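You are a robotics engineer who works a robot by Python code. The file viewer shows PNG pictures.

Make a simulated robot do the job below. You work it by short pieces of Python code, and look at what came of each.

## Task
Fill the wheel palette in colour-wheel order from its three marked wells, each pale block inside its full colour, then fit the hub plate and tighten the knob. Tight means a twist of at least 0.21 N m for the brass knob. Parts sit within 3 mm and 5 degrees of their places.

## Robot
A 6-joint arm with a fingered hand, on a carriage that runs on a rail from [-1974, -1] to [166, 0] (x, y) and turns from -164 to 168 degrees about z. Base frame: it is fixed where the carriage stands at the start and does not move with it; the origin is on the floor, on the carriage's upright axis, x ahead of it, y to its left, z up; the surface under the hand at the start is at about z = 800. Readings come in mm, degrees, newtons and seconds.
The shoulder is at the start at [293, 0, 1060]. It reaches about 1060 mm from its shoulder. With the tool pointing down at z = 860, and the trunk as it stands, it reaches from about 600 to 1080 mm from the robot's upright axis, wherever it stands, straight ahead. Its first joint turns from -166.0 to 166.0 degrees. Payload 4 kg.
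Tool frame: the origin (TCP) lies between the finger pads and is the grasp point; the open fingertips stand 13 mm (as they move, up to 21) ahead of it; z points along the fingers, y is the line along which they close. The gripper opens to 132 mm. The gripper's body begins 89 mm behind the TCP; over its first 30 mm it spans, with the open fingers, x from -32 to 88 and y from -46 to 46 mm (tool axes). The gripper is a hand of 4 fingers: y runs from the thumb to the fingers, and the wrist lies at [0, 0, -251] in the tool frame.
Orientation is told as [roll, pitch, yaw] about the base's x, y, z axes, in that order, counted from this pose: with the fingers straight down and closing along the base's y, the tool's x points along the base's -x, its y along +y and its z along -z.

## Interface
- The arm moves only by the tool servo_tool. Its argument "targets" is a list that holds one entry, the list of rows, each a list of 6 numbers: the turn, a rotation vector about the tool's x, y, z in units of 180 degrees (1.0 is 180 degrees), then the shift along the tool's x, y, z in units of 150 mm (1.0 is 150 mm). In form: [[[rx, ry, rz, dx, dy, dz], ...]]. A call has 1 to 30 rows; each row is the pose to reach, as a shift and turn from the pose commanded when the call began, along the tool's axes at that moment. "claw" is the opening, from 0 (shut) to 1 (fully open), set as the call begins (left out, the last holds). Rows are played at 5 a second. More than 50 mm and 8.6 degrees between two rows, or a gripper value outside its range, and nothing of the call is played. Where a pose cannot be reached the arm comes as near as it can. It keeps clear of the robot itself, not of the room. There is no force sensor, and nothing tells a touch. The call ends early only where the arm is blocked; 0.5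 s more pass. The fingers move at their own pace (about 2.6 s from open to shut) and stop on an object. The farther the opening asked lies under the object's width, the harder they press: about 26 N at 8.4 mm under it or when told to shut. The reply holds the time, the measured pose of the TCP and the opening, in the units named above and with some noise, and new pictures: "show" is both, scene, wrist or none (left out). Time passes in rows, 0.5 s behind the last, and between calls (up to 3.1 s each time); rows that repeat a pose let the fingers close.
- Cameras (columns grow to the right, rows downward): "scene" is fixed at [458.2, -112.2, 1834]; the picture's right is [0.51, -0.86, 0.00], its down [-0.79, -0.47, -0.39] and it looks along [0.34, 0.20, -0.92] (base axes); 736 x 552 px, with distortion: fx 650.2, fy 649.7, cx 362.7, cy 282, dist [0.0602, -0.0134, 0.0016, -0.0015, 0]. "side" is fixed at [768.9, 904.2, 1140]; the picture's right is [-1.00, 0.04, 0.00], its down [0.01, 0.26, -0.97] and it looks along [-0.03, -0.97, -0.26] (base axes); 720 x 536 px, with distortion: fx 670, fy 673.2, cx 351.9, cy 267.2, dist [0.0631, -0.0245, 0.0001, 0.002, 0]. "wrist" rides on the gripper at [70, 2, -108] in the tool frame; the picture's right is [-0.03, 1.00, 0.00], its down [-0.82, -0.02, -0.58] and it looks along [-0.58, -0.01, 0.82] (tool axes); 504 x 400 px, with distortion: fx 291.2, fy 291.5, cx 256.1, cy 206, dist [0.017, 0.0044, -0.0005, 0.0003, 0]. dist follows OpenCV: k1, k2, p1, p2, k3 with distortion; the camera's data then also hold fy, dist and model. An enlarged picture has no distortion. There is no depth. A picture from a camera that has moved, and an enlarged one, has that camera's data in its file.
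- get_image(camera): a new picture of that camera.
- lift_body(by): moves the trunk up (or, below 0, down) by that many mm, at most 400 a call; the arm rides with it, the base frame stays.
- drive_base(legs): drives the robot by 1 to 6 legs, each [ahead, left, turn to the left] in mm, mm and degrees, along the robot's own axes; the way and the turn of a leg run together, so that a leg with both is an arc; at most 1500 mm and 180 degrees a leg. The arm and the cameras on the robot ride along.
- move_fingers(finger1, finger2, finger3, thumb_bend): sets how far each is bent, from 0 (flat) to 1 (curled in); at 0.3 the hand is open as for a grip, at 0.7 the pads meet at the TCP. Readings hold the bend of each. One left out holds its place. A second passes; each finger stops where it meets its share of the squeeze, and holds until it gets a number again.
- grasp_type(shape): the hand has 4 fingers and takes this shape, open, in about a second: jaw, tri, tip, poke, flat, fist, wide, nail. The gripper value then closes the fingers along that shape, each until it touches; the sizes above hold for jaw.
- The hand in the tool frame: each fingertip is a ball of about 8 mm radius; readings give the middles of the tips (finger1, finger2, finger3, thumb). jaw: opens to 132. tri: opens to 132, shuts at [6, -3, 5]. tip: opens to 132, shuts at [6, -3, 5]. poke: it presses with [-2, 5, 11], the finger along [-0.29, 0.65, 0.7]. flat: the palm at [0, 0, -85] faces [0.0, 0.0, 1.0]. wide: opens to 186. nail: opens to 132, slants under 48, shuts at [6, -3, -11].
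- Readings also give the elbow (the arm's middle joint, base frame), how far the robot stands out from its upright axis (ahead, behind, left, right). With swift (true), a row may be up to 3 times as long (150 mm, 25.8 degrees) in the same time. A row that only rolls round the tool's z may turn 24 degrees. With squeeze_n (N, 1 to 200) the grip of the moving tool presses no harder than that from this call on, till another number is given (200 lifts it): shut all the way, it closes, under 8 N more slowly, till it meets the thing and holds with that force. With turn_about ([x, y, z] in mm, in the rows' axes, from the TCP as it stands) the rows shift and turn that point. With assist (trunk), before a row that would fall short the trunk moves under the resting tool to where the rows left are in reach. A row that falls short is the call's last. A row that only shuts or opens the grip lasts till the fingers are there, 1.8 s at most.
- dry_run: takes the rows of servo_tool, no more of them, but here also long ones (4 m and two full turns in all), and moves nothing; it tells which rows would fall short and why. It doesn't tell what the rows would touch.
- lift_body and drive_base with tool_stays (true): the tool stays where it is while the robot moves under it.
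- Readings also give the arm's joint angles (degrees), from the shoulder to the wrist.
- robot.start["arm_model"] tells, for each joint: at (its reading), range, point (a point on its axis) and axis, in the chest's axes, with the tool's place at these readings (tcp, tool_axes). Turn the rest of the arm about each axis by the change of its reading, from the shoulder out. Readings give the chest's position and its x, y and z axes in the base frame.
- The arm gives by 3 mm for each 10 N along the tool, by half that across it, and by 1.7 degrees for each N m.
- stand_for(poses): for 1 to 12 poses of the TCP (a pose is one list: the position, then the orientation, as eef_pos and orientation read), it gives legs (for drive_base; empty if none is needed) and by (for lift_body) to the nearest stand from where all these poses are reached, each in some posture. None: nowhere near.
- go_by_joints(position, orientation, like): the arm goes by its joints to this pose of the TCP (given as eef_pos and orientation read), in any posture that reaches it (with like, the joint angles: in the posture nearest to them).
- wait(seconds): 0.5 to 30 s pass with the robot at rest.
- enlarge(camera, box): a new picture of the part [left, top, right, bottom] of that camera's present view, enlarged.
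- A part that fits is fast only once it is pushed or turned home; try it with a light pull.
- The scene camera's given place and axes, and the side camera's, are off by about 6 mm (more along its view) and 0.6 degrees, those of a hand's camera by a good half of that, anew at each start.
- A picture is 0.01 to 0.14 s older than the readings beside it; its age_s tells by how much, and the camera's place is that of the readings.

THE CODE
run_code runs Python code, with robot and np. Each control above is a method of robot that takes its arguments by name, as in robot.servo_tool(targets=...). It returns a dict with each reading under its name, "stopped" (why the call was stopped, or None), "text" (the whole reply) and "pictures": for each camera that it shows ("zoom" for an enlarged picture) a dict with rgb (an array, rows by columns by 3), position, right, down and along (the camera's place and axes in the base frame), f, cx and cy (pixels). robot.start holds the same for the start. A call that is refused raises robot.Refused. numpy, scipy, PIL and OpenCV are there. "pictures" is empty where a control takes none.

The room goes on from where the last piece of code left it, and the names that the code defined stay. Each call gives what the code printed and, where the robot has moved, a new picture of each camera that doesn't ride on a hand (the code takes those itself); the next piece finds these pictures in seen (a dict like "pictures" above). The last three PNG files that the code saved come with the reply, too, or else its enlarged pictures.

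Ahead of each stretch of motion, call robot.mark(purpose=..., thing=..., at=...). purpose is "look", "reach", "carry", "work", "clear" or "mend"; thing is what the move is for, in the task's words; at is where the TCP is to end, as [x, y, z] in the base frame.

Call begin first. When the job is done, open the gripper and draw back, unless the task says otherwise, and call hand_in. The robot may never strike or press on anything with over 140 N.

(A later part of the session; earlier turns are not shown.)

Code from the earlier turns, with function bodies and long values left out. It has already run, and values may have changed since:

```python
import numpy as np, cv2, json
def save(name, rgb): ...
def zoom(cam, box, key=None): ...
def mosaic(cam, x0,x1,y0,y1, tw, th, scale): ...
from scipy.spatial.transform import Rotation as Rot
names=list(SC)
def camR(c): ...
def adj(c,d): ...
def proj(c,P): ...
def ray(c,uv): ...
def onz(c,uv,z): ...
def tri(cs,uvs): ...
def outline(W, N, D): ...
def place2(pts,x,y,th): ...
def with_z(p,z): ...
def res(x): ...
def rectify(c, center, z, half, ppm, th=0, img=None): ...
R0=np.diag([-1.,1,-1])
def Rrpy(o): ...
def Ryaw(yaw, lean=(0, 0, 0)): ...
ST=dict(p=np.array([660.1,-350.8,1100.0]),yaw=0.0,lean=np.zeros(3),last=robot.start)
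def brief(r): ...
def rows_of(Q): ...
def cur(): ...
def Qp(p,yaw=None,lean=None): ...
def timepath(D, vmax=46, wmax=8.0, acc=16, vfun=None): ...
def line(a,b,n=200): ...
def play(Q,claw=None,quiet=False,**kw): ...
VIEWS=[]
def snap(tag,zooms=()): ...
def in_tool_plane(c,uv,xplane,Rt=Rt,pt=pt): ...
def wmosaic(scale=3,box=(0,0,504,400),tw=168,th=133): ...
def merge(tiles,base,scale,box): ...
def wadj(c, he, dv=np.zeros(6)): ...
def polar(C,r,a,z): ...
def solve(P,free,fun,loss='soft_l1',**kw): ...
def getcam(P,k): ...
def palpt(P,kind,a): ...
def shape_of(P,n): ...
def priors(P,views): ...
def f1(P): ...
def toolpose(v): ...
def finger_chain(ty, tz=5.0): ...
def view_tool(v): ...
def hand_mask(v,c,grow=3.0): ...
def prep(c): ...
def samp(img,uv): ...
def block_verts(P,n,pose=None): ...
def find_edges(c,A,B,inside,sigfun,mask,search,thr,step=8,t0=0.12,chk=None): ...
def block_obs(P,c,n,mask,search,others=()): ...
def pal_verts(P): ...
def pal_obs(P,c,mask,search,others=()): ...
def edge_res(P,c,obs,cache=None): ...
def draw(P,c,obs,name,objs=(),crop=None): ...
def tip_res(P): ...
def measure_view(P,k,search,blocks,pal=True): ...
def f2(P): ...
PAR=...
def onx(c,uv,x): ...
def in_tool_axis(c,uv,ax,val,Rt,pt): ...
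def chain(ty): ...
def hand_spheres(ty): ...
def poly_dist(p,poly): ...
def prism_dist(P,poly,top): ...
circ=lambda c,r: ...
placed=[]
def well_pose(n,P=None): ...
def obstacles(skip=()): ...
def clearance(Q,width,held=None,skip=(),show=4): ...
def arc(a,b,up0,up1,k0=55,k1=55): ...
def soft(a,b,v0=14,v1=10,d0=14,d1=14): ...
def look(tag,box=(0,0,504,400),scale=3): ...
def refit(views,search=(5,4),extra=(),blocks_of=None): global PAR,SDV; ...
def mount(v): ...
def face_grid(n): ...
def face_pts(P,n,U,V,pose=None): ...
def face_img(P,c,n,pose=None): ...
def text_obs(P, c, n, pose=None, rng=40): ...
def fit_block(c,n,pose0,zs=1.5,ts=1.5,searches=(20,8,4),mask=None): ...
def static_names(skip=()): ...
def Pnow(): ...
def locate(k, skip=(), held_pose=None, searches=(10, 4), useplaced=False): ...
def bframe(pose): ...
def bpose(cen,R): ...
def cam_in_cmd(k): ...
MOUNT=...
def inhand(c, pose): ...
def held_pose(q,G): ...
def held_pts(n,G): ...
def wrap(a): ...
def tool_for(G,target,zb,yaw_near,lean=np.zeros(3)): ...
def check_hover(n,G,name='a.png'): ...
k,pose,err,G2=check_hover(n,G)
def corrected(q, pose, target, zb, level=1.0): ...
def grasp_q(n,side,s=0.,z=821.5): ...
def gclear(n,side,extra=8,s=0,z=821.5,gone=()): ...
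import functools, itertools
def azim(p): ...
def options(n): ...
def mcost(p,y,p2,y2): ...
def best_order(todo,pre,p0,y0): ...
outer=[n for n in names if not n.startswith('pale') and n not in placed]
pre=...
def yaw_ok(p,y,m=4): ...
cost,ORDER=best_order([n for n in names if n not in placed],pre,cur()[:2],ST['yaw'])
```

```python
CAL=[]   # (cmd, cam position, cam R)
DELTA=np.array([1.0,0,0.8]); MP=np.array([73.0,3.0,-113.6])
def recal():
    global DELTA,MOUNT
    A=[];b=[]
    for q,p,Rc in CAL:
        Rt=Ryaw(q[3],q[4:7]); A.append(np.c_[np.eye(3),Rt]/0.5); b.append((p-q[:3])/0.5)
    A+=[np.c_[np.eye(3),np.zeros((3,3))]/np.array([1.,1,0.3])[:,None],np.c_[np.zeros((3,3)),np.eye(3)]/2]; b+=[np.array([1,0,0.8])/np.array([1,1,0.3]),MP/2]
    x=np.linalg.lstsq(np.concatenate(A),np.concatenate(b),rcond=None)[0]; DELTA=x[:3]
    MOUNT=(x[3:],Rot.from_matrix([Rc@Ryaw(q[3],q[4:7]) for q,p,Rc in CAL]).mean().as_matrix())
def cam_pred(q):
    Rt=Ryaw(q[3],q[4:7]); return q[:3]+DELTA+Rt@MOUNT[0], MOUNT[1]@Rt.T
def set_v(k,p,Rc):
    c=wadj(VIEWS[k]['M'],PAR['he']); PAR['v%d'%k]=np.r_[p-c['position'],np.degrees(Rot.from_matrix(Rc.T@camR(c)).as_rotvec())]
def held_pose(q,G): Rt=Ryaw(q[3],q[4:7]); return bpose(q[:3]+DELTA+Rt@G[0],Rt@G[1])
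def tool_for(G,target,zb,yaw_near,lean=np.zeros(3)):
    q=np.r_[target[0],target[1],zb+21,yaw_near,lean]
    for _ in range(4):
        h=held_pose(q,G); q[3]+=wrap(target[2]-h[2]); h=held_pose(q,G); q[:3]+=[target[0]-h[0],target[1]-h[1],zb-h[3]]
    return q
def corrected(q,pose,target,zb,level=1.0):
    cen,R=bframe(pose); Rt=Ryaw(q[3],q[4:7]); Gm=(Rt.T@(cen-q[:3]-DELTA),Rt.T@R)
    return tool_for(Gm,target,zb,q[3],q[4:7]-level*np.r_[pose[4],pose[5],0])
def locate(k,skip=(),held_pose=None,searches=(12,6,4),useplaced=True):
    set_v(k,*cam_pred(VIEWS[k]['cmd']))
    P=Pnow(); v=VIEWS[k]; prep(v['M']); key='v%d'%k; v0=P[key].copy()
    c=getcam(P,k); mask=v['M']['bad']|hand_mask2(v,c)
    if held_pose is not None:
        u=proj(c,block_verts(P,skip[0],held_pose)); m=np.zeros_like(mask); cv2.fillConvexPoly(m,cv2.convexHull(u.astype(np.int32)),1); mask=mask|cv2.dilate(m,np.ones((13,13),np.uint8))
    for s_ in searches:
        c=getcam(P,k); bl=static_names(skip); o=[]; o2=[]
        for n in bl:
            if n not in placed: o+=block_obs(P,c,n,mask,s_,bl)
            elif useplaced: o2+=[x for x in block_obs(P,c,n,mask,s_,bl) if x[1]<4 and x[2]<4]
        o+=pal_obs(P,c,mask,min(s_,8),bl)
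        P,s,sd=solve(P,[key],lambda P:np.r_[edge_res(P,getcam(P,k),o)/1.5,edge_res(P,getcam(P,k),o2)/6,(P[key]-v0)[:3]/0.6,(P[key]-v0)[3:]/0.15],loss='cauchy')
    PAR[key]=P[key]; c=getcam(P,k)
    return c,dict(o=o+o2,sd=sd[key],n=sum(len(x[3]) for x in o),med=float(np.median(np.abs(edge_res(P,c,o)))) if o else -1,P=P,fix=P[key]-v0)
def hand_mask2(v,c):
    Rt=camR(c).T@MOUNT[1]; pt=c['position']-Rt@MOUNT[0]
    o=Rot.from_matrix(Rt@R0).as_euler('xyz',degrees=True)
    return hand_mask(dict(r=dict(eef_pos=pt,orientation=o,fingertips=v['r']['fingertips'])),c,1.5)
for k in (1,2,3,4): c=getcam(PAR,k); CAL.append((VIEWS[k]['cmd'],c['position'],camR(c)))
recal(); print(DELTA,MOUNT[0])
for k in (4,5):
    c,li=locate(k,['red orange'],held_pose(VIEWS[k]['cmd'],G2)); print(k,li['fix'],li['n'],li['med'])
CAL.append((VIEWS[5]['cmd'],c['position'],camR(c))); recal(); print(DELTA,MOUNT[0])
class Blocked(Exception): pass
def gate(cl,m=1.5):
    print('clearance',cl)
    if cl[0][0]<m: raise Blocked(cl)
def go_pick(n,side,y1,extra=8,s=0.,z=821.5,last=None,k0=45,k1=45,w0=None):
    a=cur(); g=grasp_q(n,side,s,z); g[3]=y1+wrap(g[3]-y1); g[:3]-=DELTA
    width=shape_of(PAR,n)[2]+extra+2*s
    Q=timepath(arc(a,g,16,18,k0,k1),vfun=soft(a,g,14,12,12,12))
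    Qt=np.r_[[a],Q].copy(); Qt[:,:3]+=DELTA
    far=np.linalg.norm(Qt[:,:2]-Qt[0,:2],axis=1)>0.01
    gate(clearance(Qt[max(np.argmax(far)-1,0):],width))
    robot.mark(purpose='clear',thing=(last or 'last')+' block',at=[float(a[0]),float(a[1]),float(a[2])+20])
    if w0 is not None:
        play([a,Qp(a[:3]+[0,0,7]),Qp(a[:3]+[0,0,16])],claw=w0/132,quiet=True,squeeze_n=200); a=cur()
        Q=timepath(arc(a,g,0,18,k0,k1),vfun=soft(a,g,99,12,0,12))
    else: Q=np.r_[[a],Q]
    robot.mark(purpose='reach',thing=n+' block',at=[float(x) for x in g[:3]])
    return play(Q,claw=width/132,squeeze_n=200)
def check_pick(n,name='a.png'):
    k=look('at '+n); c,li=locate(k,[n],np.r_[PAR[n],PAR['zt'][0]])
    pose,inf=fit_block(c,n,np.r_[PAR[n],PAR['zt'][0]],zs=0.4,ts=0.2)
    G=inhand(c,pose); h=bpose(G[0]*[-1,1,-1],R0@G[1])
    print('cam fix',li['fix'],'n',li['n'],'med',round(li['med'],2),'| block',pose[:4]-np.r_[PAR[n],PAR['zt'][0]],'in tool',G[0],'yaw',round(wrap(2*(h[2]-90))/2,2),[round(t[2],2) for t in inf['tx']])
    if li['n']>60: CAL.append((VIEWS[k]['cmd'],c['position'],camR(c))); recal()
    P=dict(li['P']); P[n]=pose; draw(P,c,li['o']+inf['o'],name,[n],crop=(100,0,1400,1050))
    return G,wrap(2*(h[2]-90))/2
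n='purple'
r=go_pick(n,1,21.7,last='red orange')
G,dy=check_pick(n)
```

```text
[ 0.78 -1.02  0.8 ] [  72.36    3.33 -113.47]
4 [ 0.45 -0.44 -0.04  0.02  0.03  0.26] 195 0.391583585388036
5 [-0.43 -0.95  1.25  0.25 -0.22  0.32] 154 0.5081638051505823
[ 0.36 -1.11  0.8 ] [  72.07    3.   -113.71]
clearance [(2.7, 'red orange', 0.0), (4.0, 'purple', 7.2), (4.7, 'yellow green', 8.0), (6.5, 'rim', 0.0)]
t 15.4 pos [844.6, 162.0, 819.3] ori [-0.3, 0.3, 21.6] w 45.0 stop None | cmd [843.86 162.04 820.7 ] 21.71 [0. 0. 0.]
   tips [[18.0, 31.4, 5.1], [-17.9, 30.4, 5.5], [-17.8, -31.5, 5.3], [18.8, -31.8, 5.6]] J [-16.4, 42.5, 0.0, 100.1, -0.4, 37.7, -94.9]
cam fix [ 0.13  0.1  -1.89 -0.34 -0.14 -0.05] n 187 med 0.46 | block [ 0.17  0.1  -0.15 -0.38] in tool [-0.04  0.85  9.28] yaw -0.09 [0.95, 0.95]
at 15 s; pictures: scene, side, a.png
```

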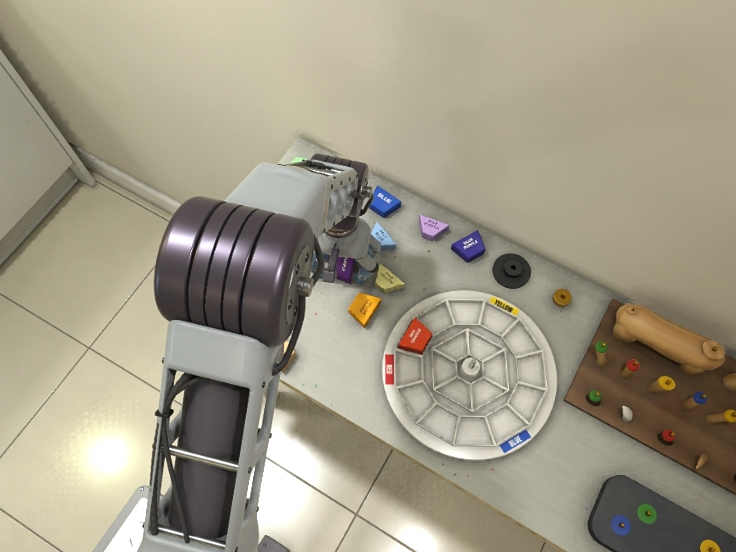

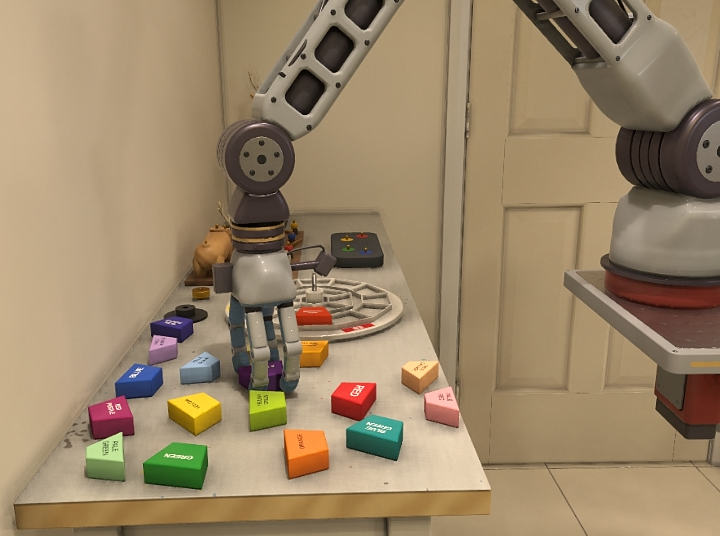

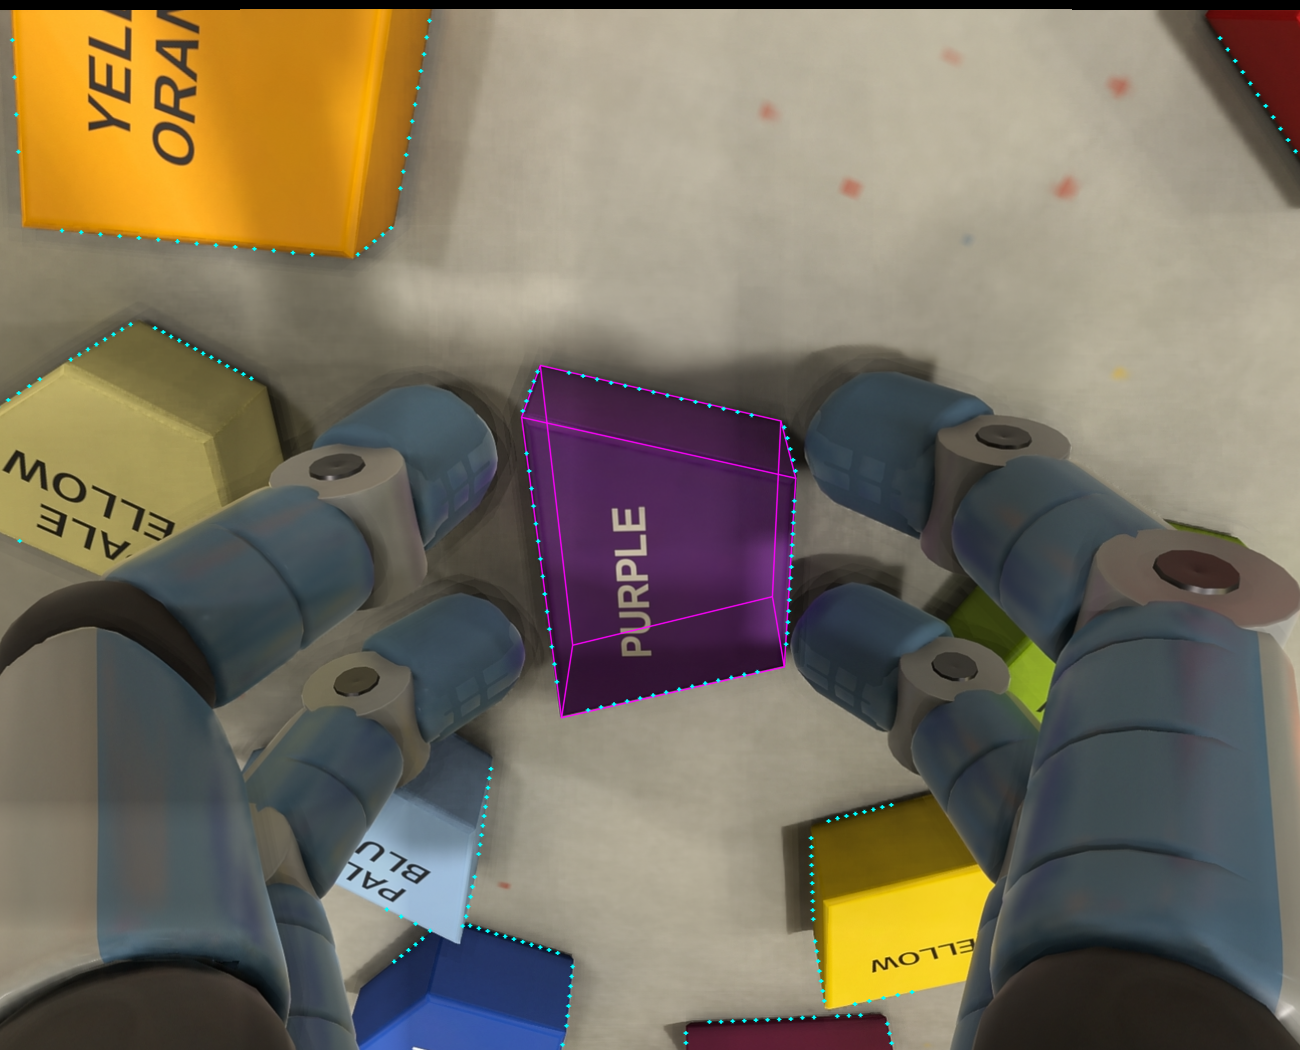

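```python
def close_on(n,G,dy,width,gz=11.2,gy=0.,gx=0.):
    a=cur(); Rt=Ryaw(a[3],a[4:7]); g=a.copy(); d=G[0]-[gx,gy,gz]
    g[:3]+=Rt@d; g[3]+=dy
    robot.mark(purpose='reach',thing=n+' block',at=[float(x) for x in g[:3]])
    if np.linalg.norm(d)>1.0: return play([g,g,g],claw=width/132)
    return play([a],claw=width/132)
def held_check(n,G,name='a.png'):
    k=look('grip '+n); c0=getcam(PAR,k); Rc=camR(c0)
    p0=bpose(c0['position']+Rc.T@MOUNT[1]@(G[0]-MOUNT[0]),Rc.T@MOUNT[1]@G[1]); pose,inf=fit_block(c0,n,p0); G2=inhand(c0,pose)
    h=bpose(G2[0]*[-1,1,-1],R0@G2[1])
    print('in hand',G2[0],'yaw',round(wrap(2*(h[2]-90))/2,2),'tilt',h[4:6],[round(t[2],2) for t in inf['tx']],round(inf['med'],2))
    draw(inf['P'],c0,inf['o'],name,[n],crop=(400,250,1150,850))
    return G2
r=close_on(n,G,dy,33.7)
G=held_check(n,(np.array([0,0,11.2]),G[1]))
```

```text
t 16.5 pos [845.0, 162.3, 821.5] ori [-0.2, 0.2, 21.6] w 34.2 stop None | cmd [843.59 162.85 822.61] 21.62 [0. 0. 0.]
   tips [[18.1, 24.8, 5.6], [-18.3, 23.9, 5.5], [-18.0, -26.1, 5.4], [19.2, -25.5, 5.4]] J [-16.5, 42.3, 0.0, 100.1, -0.4, 37.8, -94.8]
in hand [-0.47 -1.31 11.73] yaw -1.46 tilt [0.07 0.91] [0.95, 0.95] 0.55
at 16 s; pictures: scene, side, a.png
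```

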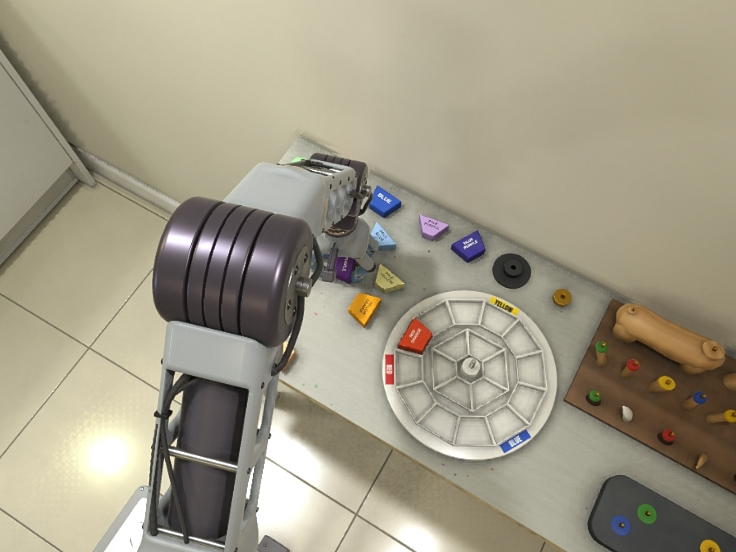

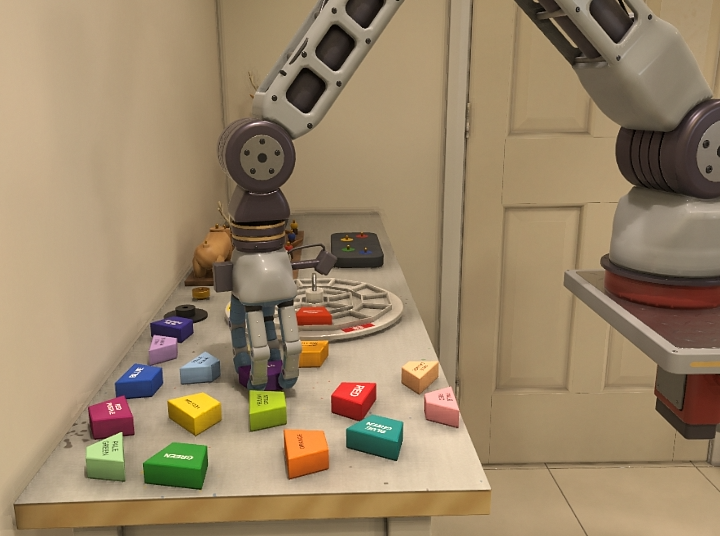

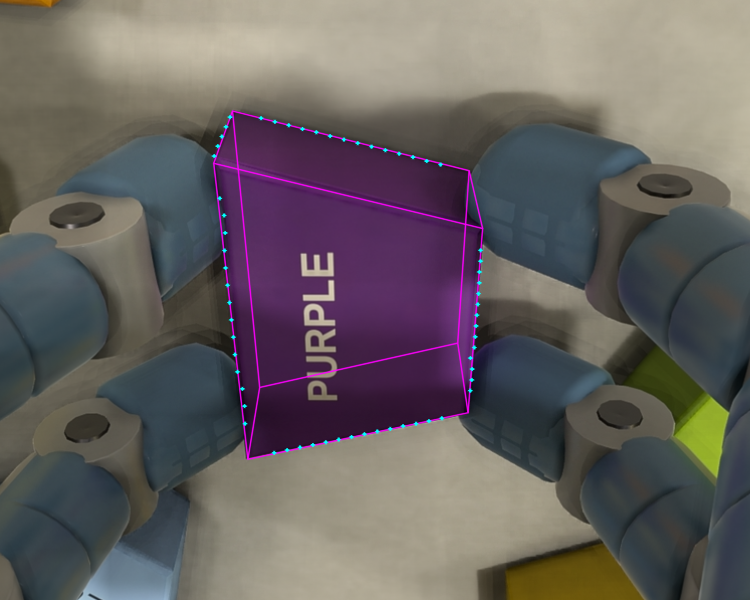

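```python
def check_hover(n,G,name='a.png'):
    k=look('hover well '+n); q=cur(); set_v(k,*cam_pred(q)); c0=getcam(PAR,k)
    p0=held_pose(q,G); pose,inf=fit_block(c0,n,p0); G2=inhand(c0,pose)
    c,li=locate(k,[n],pose)
    Rc=camR(c); pose=bpose(c['position']+Rc.T@MOUNT[1]@(G2[0]-MOUNT[0]),Rc.T@MOUNT[1]@G2[1])
    w=well_pose(n); err=np.r_[pose[:2]-w[:2],wrap(pose[2]-w[2])]
    print('slip in hand',G2[0]-G[0],'text',[round(t[2],2) for t in inf['tx']],'med',round(inf['med'],2),'| cam fix',li['fix'],'n',li['n'],'med',round(li['med'],2))
    print('block',pose,'ERR',err)
    P=dict(li['P']); P[n]=pose; draw(P,c,li['o']+inf['o'],name,[n,'PAL'],crop=(200,50,1300,950))
    H=dict(k=k,pose=pose,err=err,G=G2,n=li['n'],med=li['med'],tx=len(inf['tx']),c=c)
    return H
def go_well(n,G,y2,zb=824.5,k0=40,k1=40,width=34,gatem=1.0):
    a=cur(); g=tool_for(G,well_pose(n),zb,y2)
    for kk in range(0,90,10):
        Q=timepath(arc(a,g,16,12,k0+kk,k1+kk),vfun=soft(a,g,14,14,12,12))
        Qt=np.r_[[a],Q].copy(); Qt[:,:3]+=DELTA
        mid=(np.linalg.norm(Qt[:,:2]-Qt[0,:2],axis=1)>0.01)&(np.linalg.norm(Qt[:,:2]-Qt[-1,:2],axis=1)>0.01)
        i0,i1=np.where(mid)[0][[0,-1]]
        cl=clearance(Qt[i0-1:i1+2],width,held_pts(n,G),skip=[n])
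        if cl[0][0]>=5 or cl[0][1]=='wall': break
    gate(cl,gatem); gate(clearance(Qt[i1+1:],width,held_pts(n,G),skip=[n,'rim']),gatem)
    robot.mark(purpose='carry',thing=n+' block',at=[float(g[0]),float(g[1]),float(g[2])-11])
    return play(Q)
r=go_well(n,G,-90)
H=check_hover(n,G)
```

```text
clearance [(11.2, 'rim', 16.0), (13.4, 'yellow green', 0.0), (14.8, 'yellow orange', 2.2), (19.2, 'disc', 16.0)]
clearance [(11.4, 'disc', 1.0), (39.4, 'post', 1.0), (40.1, 'pedestal', 1.0), (64.4, 'red orange', 1.0)]
t 20.6 pos [696.0, -109.0, 844.6] ori [0.1, 0.0, -88.6] w 35.0 stop None | cmd [ 694.15 -109.32  845.75] -88.63 [0. 0. 0.]
   tips [[18.1, 24.8, 5.6], [-17.9, 25.4, 4.9], [-18.0, -26.1, 5.4], [19.2, -25.5, 5.4]] J [15.2, 26.4, 0.0, 129.0, 0.0, 24.6, -16.5]
slip in hand [-0.31  0.08  0.24] text [0.95, 0.95] med 0.41 | cam fix [ 1.61  0.1  -1.32 -0.11  0.05  0.07] n 94 med 0.23
block [ 694.91 -111.37  179.37  823.08    0.78    0.44] ERR [ 1.68 -0.44 -0.54]
at 21 s; pictures: scene, side, a.png
```

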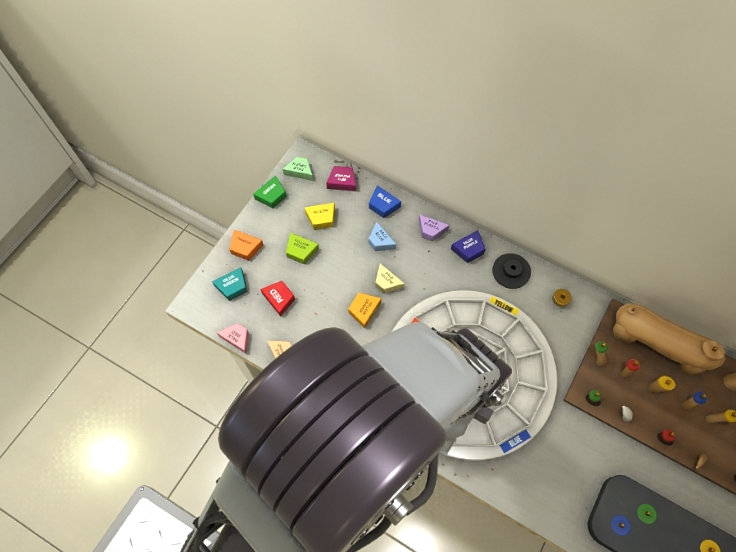

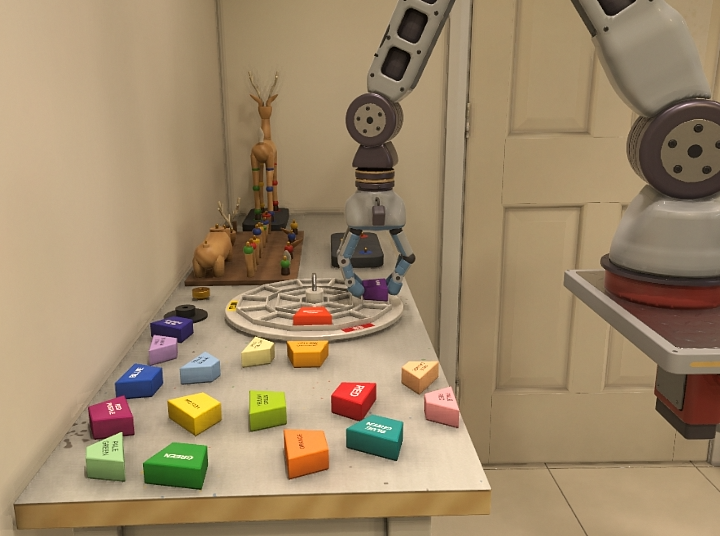

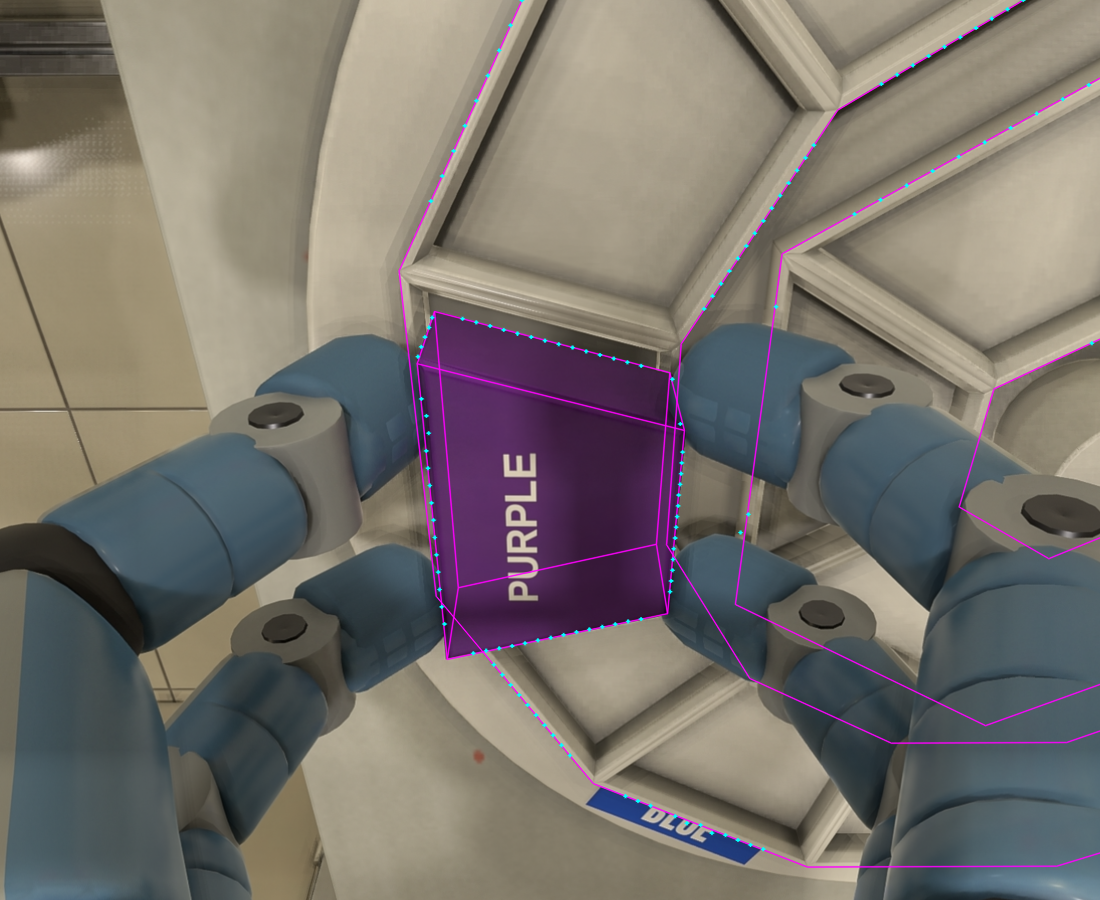

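```python
def set_in(n,H,zb=813.0,level=0.0,check=True,name='b.png'):
    assert H['n']>30 and H['med']<1.2 and np.abs(H['err'][:2]).max()<6 and abs(H['err'][2])<8,'measure doubtful'
    a=cur(); w=well_pose(n); z0=H['pose'][3]
    if np.hypot(*H['pose'][4:6])>2: level=1.0
    q1=corrected(a,H['pose'],w,min(z0-1,max(821.5,zb+1)),level); q2=corrected(a,H['pose'],w,zb,level)
    Q=np.array([q1,q1+(q2-q1)*0.6,q2]) if q1[2]-q2[2]>3 else np.array([q1,q2])
    if H['n']>60: CAL.append((VIEWS[H['k']]['cmd'],H['c']['position'],camR(H['c']))); recal()
    robot.mark(purpose='carry',thing=n+' block',at=[float(x) for x in q2[:3]])
    r=play(Q)
    if check:
        H2=check_hover(n,H['G'],name)
        assert np.abs(H2['err'][:2]).max()<1.8 and abs(H2['err'][2])<3 and H2['pose'][3]<zb+2.5,'not in the well'
    if n not in placed: placed.append(n)
    return r
set_in(n,H)
last=n; n='blue green'
r=go_pick(n,0,-29.6,last=last,z=822.5)
G,dy=check_pick(n)
```

```text
t 21.7 pos [694.5, -109.1, 833.4] ori [0.0, 0.0, -88.1] w 35.2 stop None | cmd [ 692.47 -108.88  835.67] -88.09 [0. 0. 0.]
   tips [[18.1, 24.8, 5.6], [-17.9, 25.4, 4.9], [-18.0, -26.1, 5.4], [19.2, -25.5, 5.4]] J [15.2, 27.5, 0.0, 129.4, -0.1, 23.0, -17.1]
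slip in hand [ 0.54  0.6  -0.13] text [0.95, 0.95] med 0.26 | cam fix [ 0.55 -0.21 -0.44 -0.1   0.05  0.02] n 92 med 0.23
block [ 693.18 -110.91  179.75  813.99    1.1    -0.29] ERR [-0.05  0.02 -0.16]
clearance [(4.0, 'blue green', 12.5), (4.3, 'purple', 0.0), (9.0, 'orange', 13.0), (10.7, 'red', 13.0)]
t 26.0 pos [720.5, 303.2, 821.9] ori [0.0, -0.1, -29.8] w 44.8 stop None | cmd [718.75 303.88 821.72] -29.57 [0. 0. 0.]
   tips [[17.2, 28.9, 5.9], [-18.6, 30.7, 5.0], [-18.1, -31.5, 5.1], [18.9, -30.8, 4.6]] J [-35.5, 37.7, 0.0, 110.4, -0.3, 31.7, -24.4]
cam fix [ 0.56  0.15 -0.92 -0.02 -0.54 -0.25] n 161 med 0.47 | block [ 0.16  0.07 -0.13  0.02] in tool [ 1.33 -0.5  11.41] yaw 0.12 [0.97, 0.97]
at 26 s; pictures: scene, side, b.png, a.png
```

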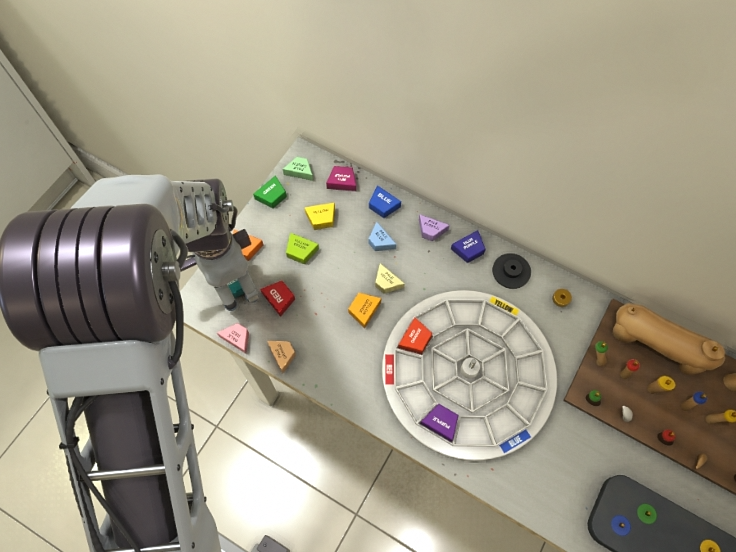

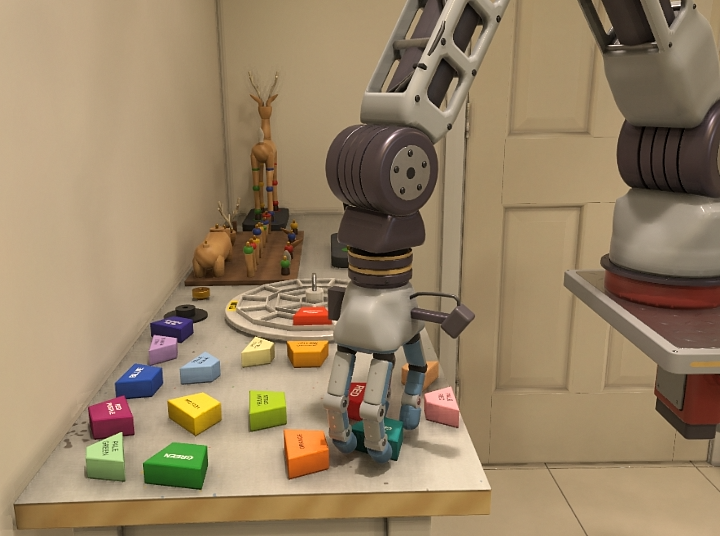

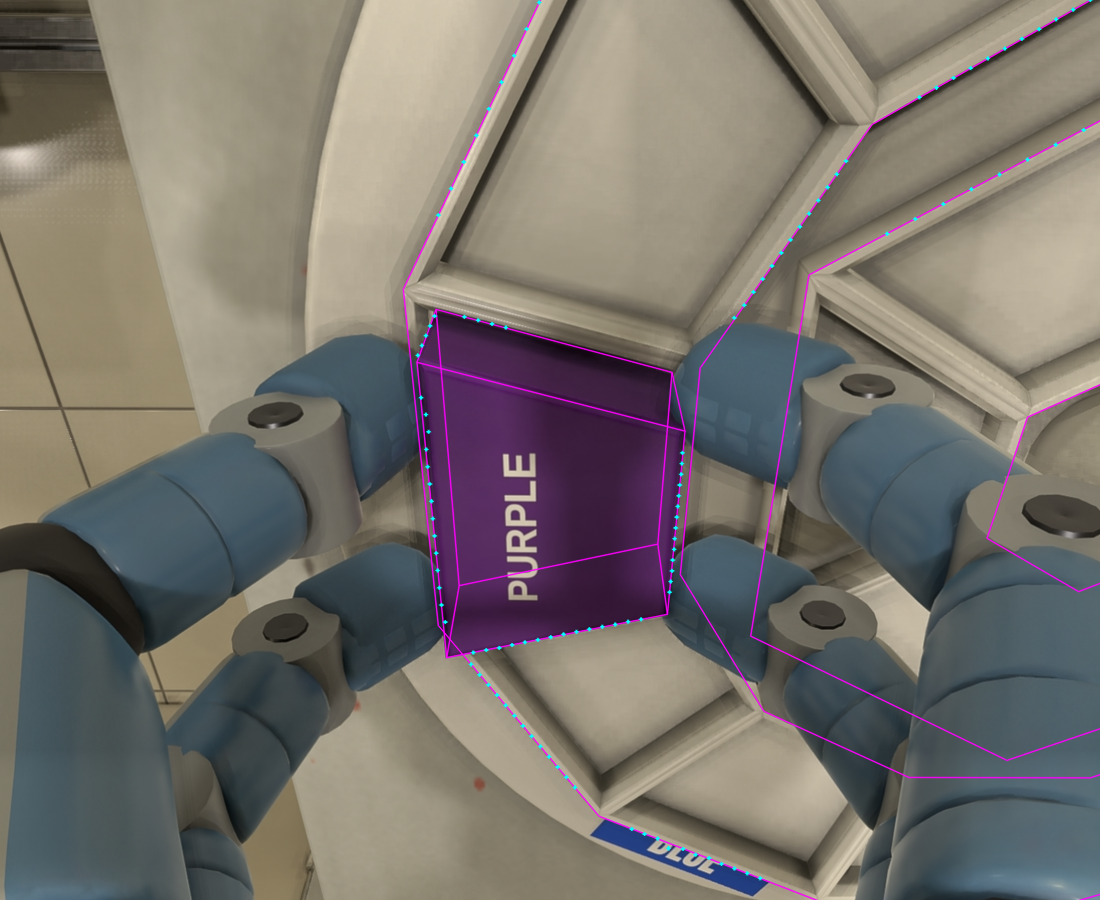

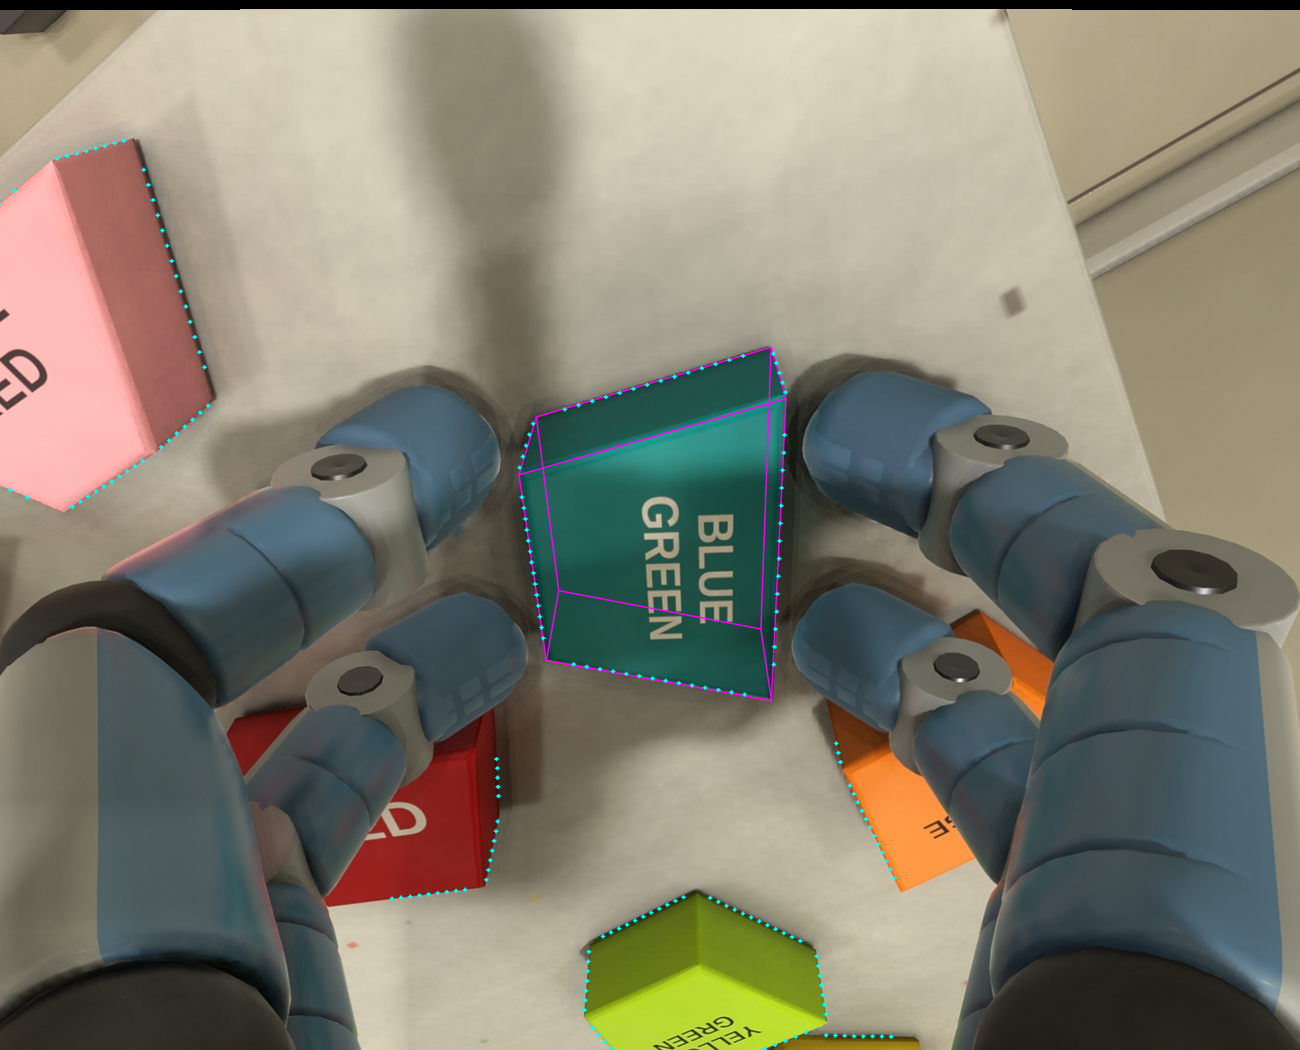

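```python
print(DELTA,MOUNT[0])
r=close_on(n,G,dy,33.7,gy=-0.6)
G=held_check(n,(np.array([0,-0.6,11.2]),G[1]),'b.png')
r=go_well(n,G,-180)
H=check_hover(n,G)
```

```text
[ 0.95 -1.38  0.78] [  72.32    3.59 -113.12]
t 27.1 pos [720.2, 305.2, 820.3] ori [0.1, -0.2, -29.3] w 35.3 stop None | cmd [717.64 304.62 821.5 ] -29.45 [0. 0. 0.]
   tips [[17.7, 24.3, 5.3], [-18.1, 24.7, 5.6], [-18.2, -24.7, 5.0], [19.5, -24.9, 6.1]] J [-35.6, 37.7, 0.0, 110.5, -0.3, 31.7, -24.8]
in hand [ 1.07 -0.71 11.04] yaw -1.32 tilt [0.24 2.17] [0.96, 0.94] 0.46
clearance [(8.8, 'post', 17.5), (10.7, 'rim', 21.0), (13.9, 'red', 0.0), (15.6, 'toy', 21.0)]
clearance [(10.8, 'disc', 1.0), (15.5, 'toy', 0.2), (40.9, 'post', 1.0), (41.4, 'pedestal', 1.0)]
t 32.2 pos [788.4, -208.3, 845.4] ori [0.0, 0.1, -178.7] w 34.8 stop None | cmd [ 787.92 -207.29  845.07] -178.77 [0. 0. 0.]
   tips [[18.0, 25.4, 5.2], [-18.1, 24.7, 5.6], [-18.2, -24.7, 5.0], [18.1, -24.3, 5.4]] J [22.8, 36.4, 0.0, 107.7, 0.0, 35.8, 66.1]
slip in hand [ 0.4  -0.27  0.47] text [0.96, 0.92] med 0.56 | cam fix [-1.8  -1.14 -1.15  0.08  0.01 -0.03] n 82 med 0.55
block [ 788.5  -208.58  -89.81  822.89   -1.     -2.05] ERR [-1.42 -0.64  0.28]
at 32 s; pictures: scene, side, b.png, a.png
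```

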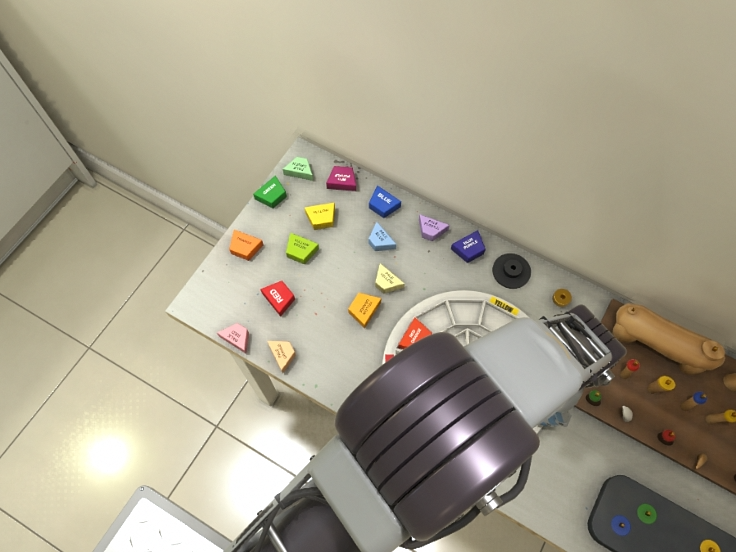

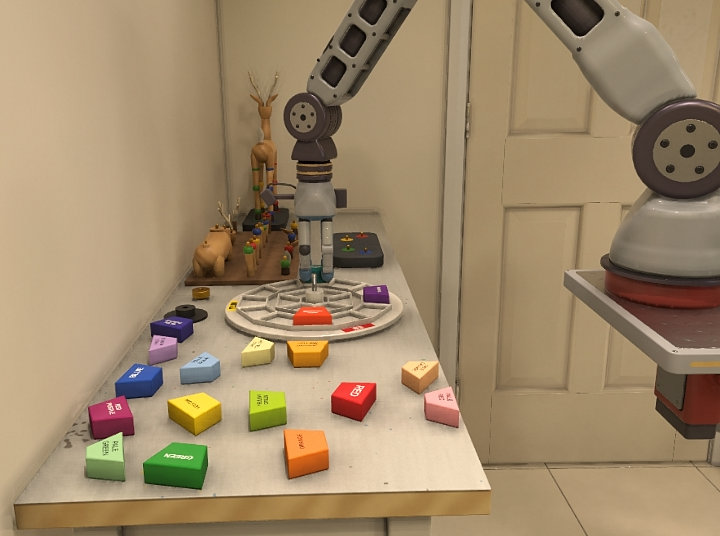

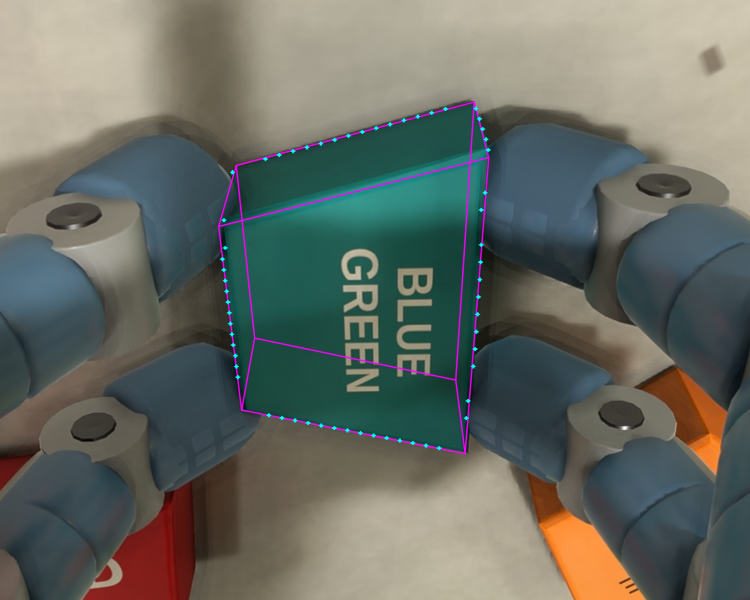

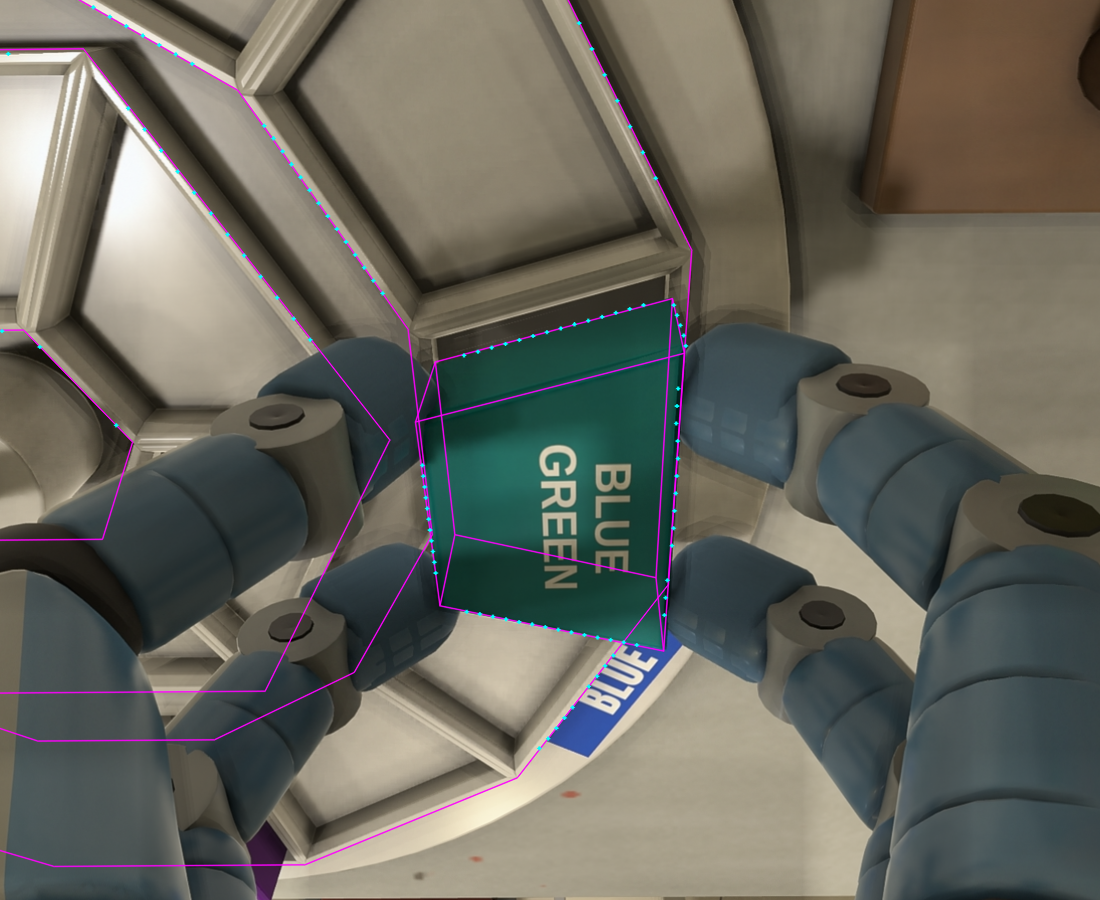

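```python
def set_in(n,H,zb=813.0,level=0.0,check=True,name='b.png'):
    assert H['n']>25 and H['med']<1.2 and np.abs(H['err'][:2]).max()<6 and abs(H['err'][2])<8,'measure doubtful'
    a=cur(); w=well_pose(n); z0=H['pose'][3]
    if np.hypot(*H['pose'][4:6])>3.5: level=0.8
    q1=corrected(a,H['pose'],w,min(z0-1,max(821.5,zb+1)),level); q2=corrected(a,H['pose'],w,zb,level)
    Q=np.array([q1,q1+(q2-q1)*0.6,q2]) if q1[2]-q2[2]>3 else np.array([q1,q2])
    robot.mark(purpose='carry',thing=n+' block',at=[float(x) for x in q2[:3]])
    r=play(Q)
    if check:
        H2=check_hover(n,H['G'],name); H['after']=H2
        assert np.abs(H2['err'][:2]).max()<1.8 and abs(H2['err'][2])<3 and H2['pose'][3]<zb+2.5,'not in the well'
    if H['n']>60: CAL.append((VIEWS[H['k']]['cmd'],H['c']['position'],camR(H['c']))); recal()
    if n not in placed: placed.append(n)
    return r
set_in(n,H)
last=n; n='yellow green'
r=go_pick(n,0,-83.6,last=last,z=823)
G,dy=check_pick(n)
```

```text
t 33.4 pos [790.3, -207.4, 835.1] ori [0.0, 0.1, -178.8] w 34.8 stop None | cmd [ 789.35 -206.64  835.18] -179.05 [0. 0. 0.]
   tips [[18.0, 25.4, 5.2], [-18.1, 24.7, 5.6], [-18.2, -24.7, 5.0], [18.1, -24.3, 5.4]] J [22.5, 37.5, 0.0, 107.6, -0.1, 34.8, 66.4]
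slip in hand [-0.18  0.02  0.04] text [0.95, 0.91] med 0.58 | cam fix [-1.79 -0.17 -0.21 -0.09 -0.03  0.09] n 81 med 0.51
block [ 789.83 -207.52  -90.68  813.84   -1.3    -2.18] ERR [-0.1   0.42 -0.59]
clearance [(4.0, 'yellow green', 15.5), (4.2, 'blue green', 0.0), (6.4, 'post', 3.0), (8.3, 'yellow', 16.0)]
t 38.3 pos [836.4, 240.5, 823.4] ori [0.1, -0.2, -83.6] w 45.3 stop None | cmd [833.89 241.93 822.23] -83.62 [0. 0. 0.]
   tips [[18.3, 30.5, 6.0], [-18.5, 31.1, 5.1], [-17.6, -30.6, 4.7], [18.0, -30.0, 5.3]] J [-24.0, 43.9, 0.0, 96.3, -0.4, 39.8, 17.8]
cam fix [ 1.39 -0.64 -0.18 -0.53 -0.08  0.14] n 132 med 0.67 | block [-0.08  0.04 -0.06 -0.05] in tool [ 2.02 -1.61 12.79] yaw -0.2 [0.94, 0.94]
at 38 s; pictures: scene, side, b.png, a.png
```

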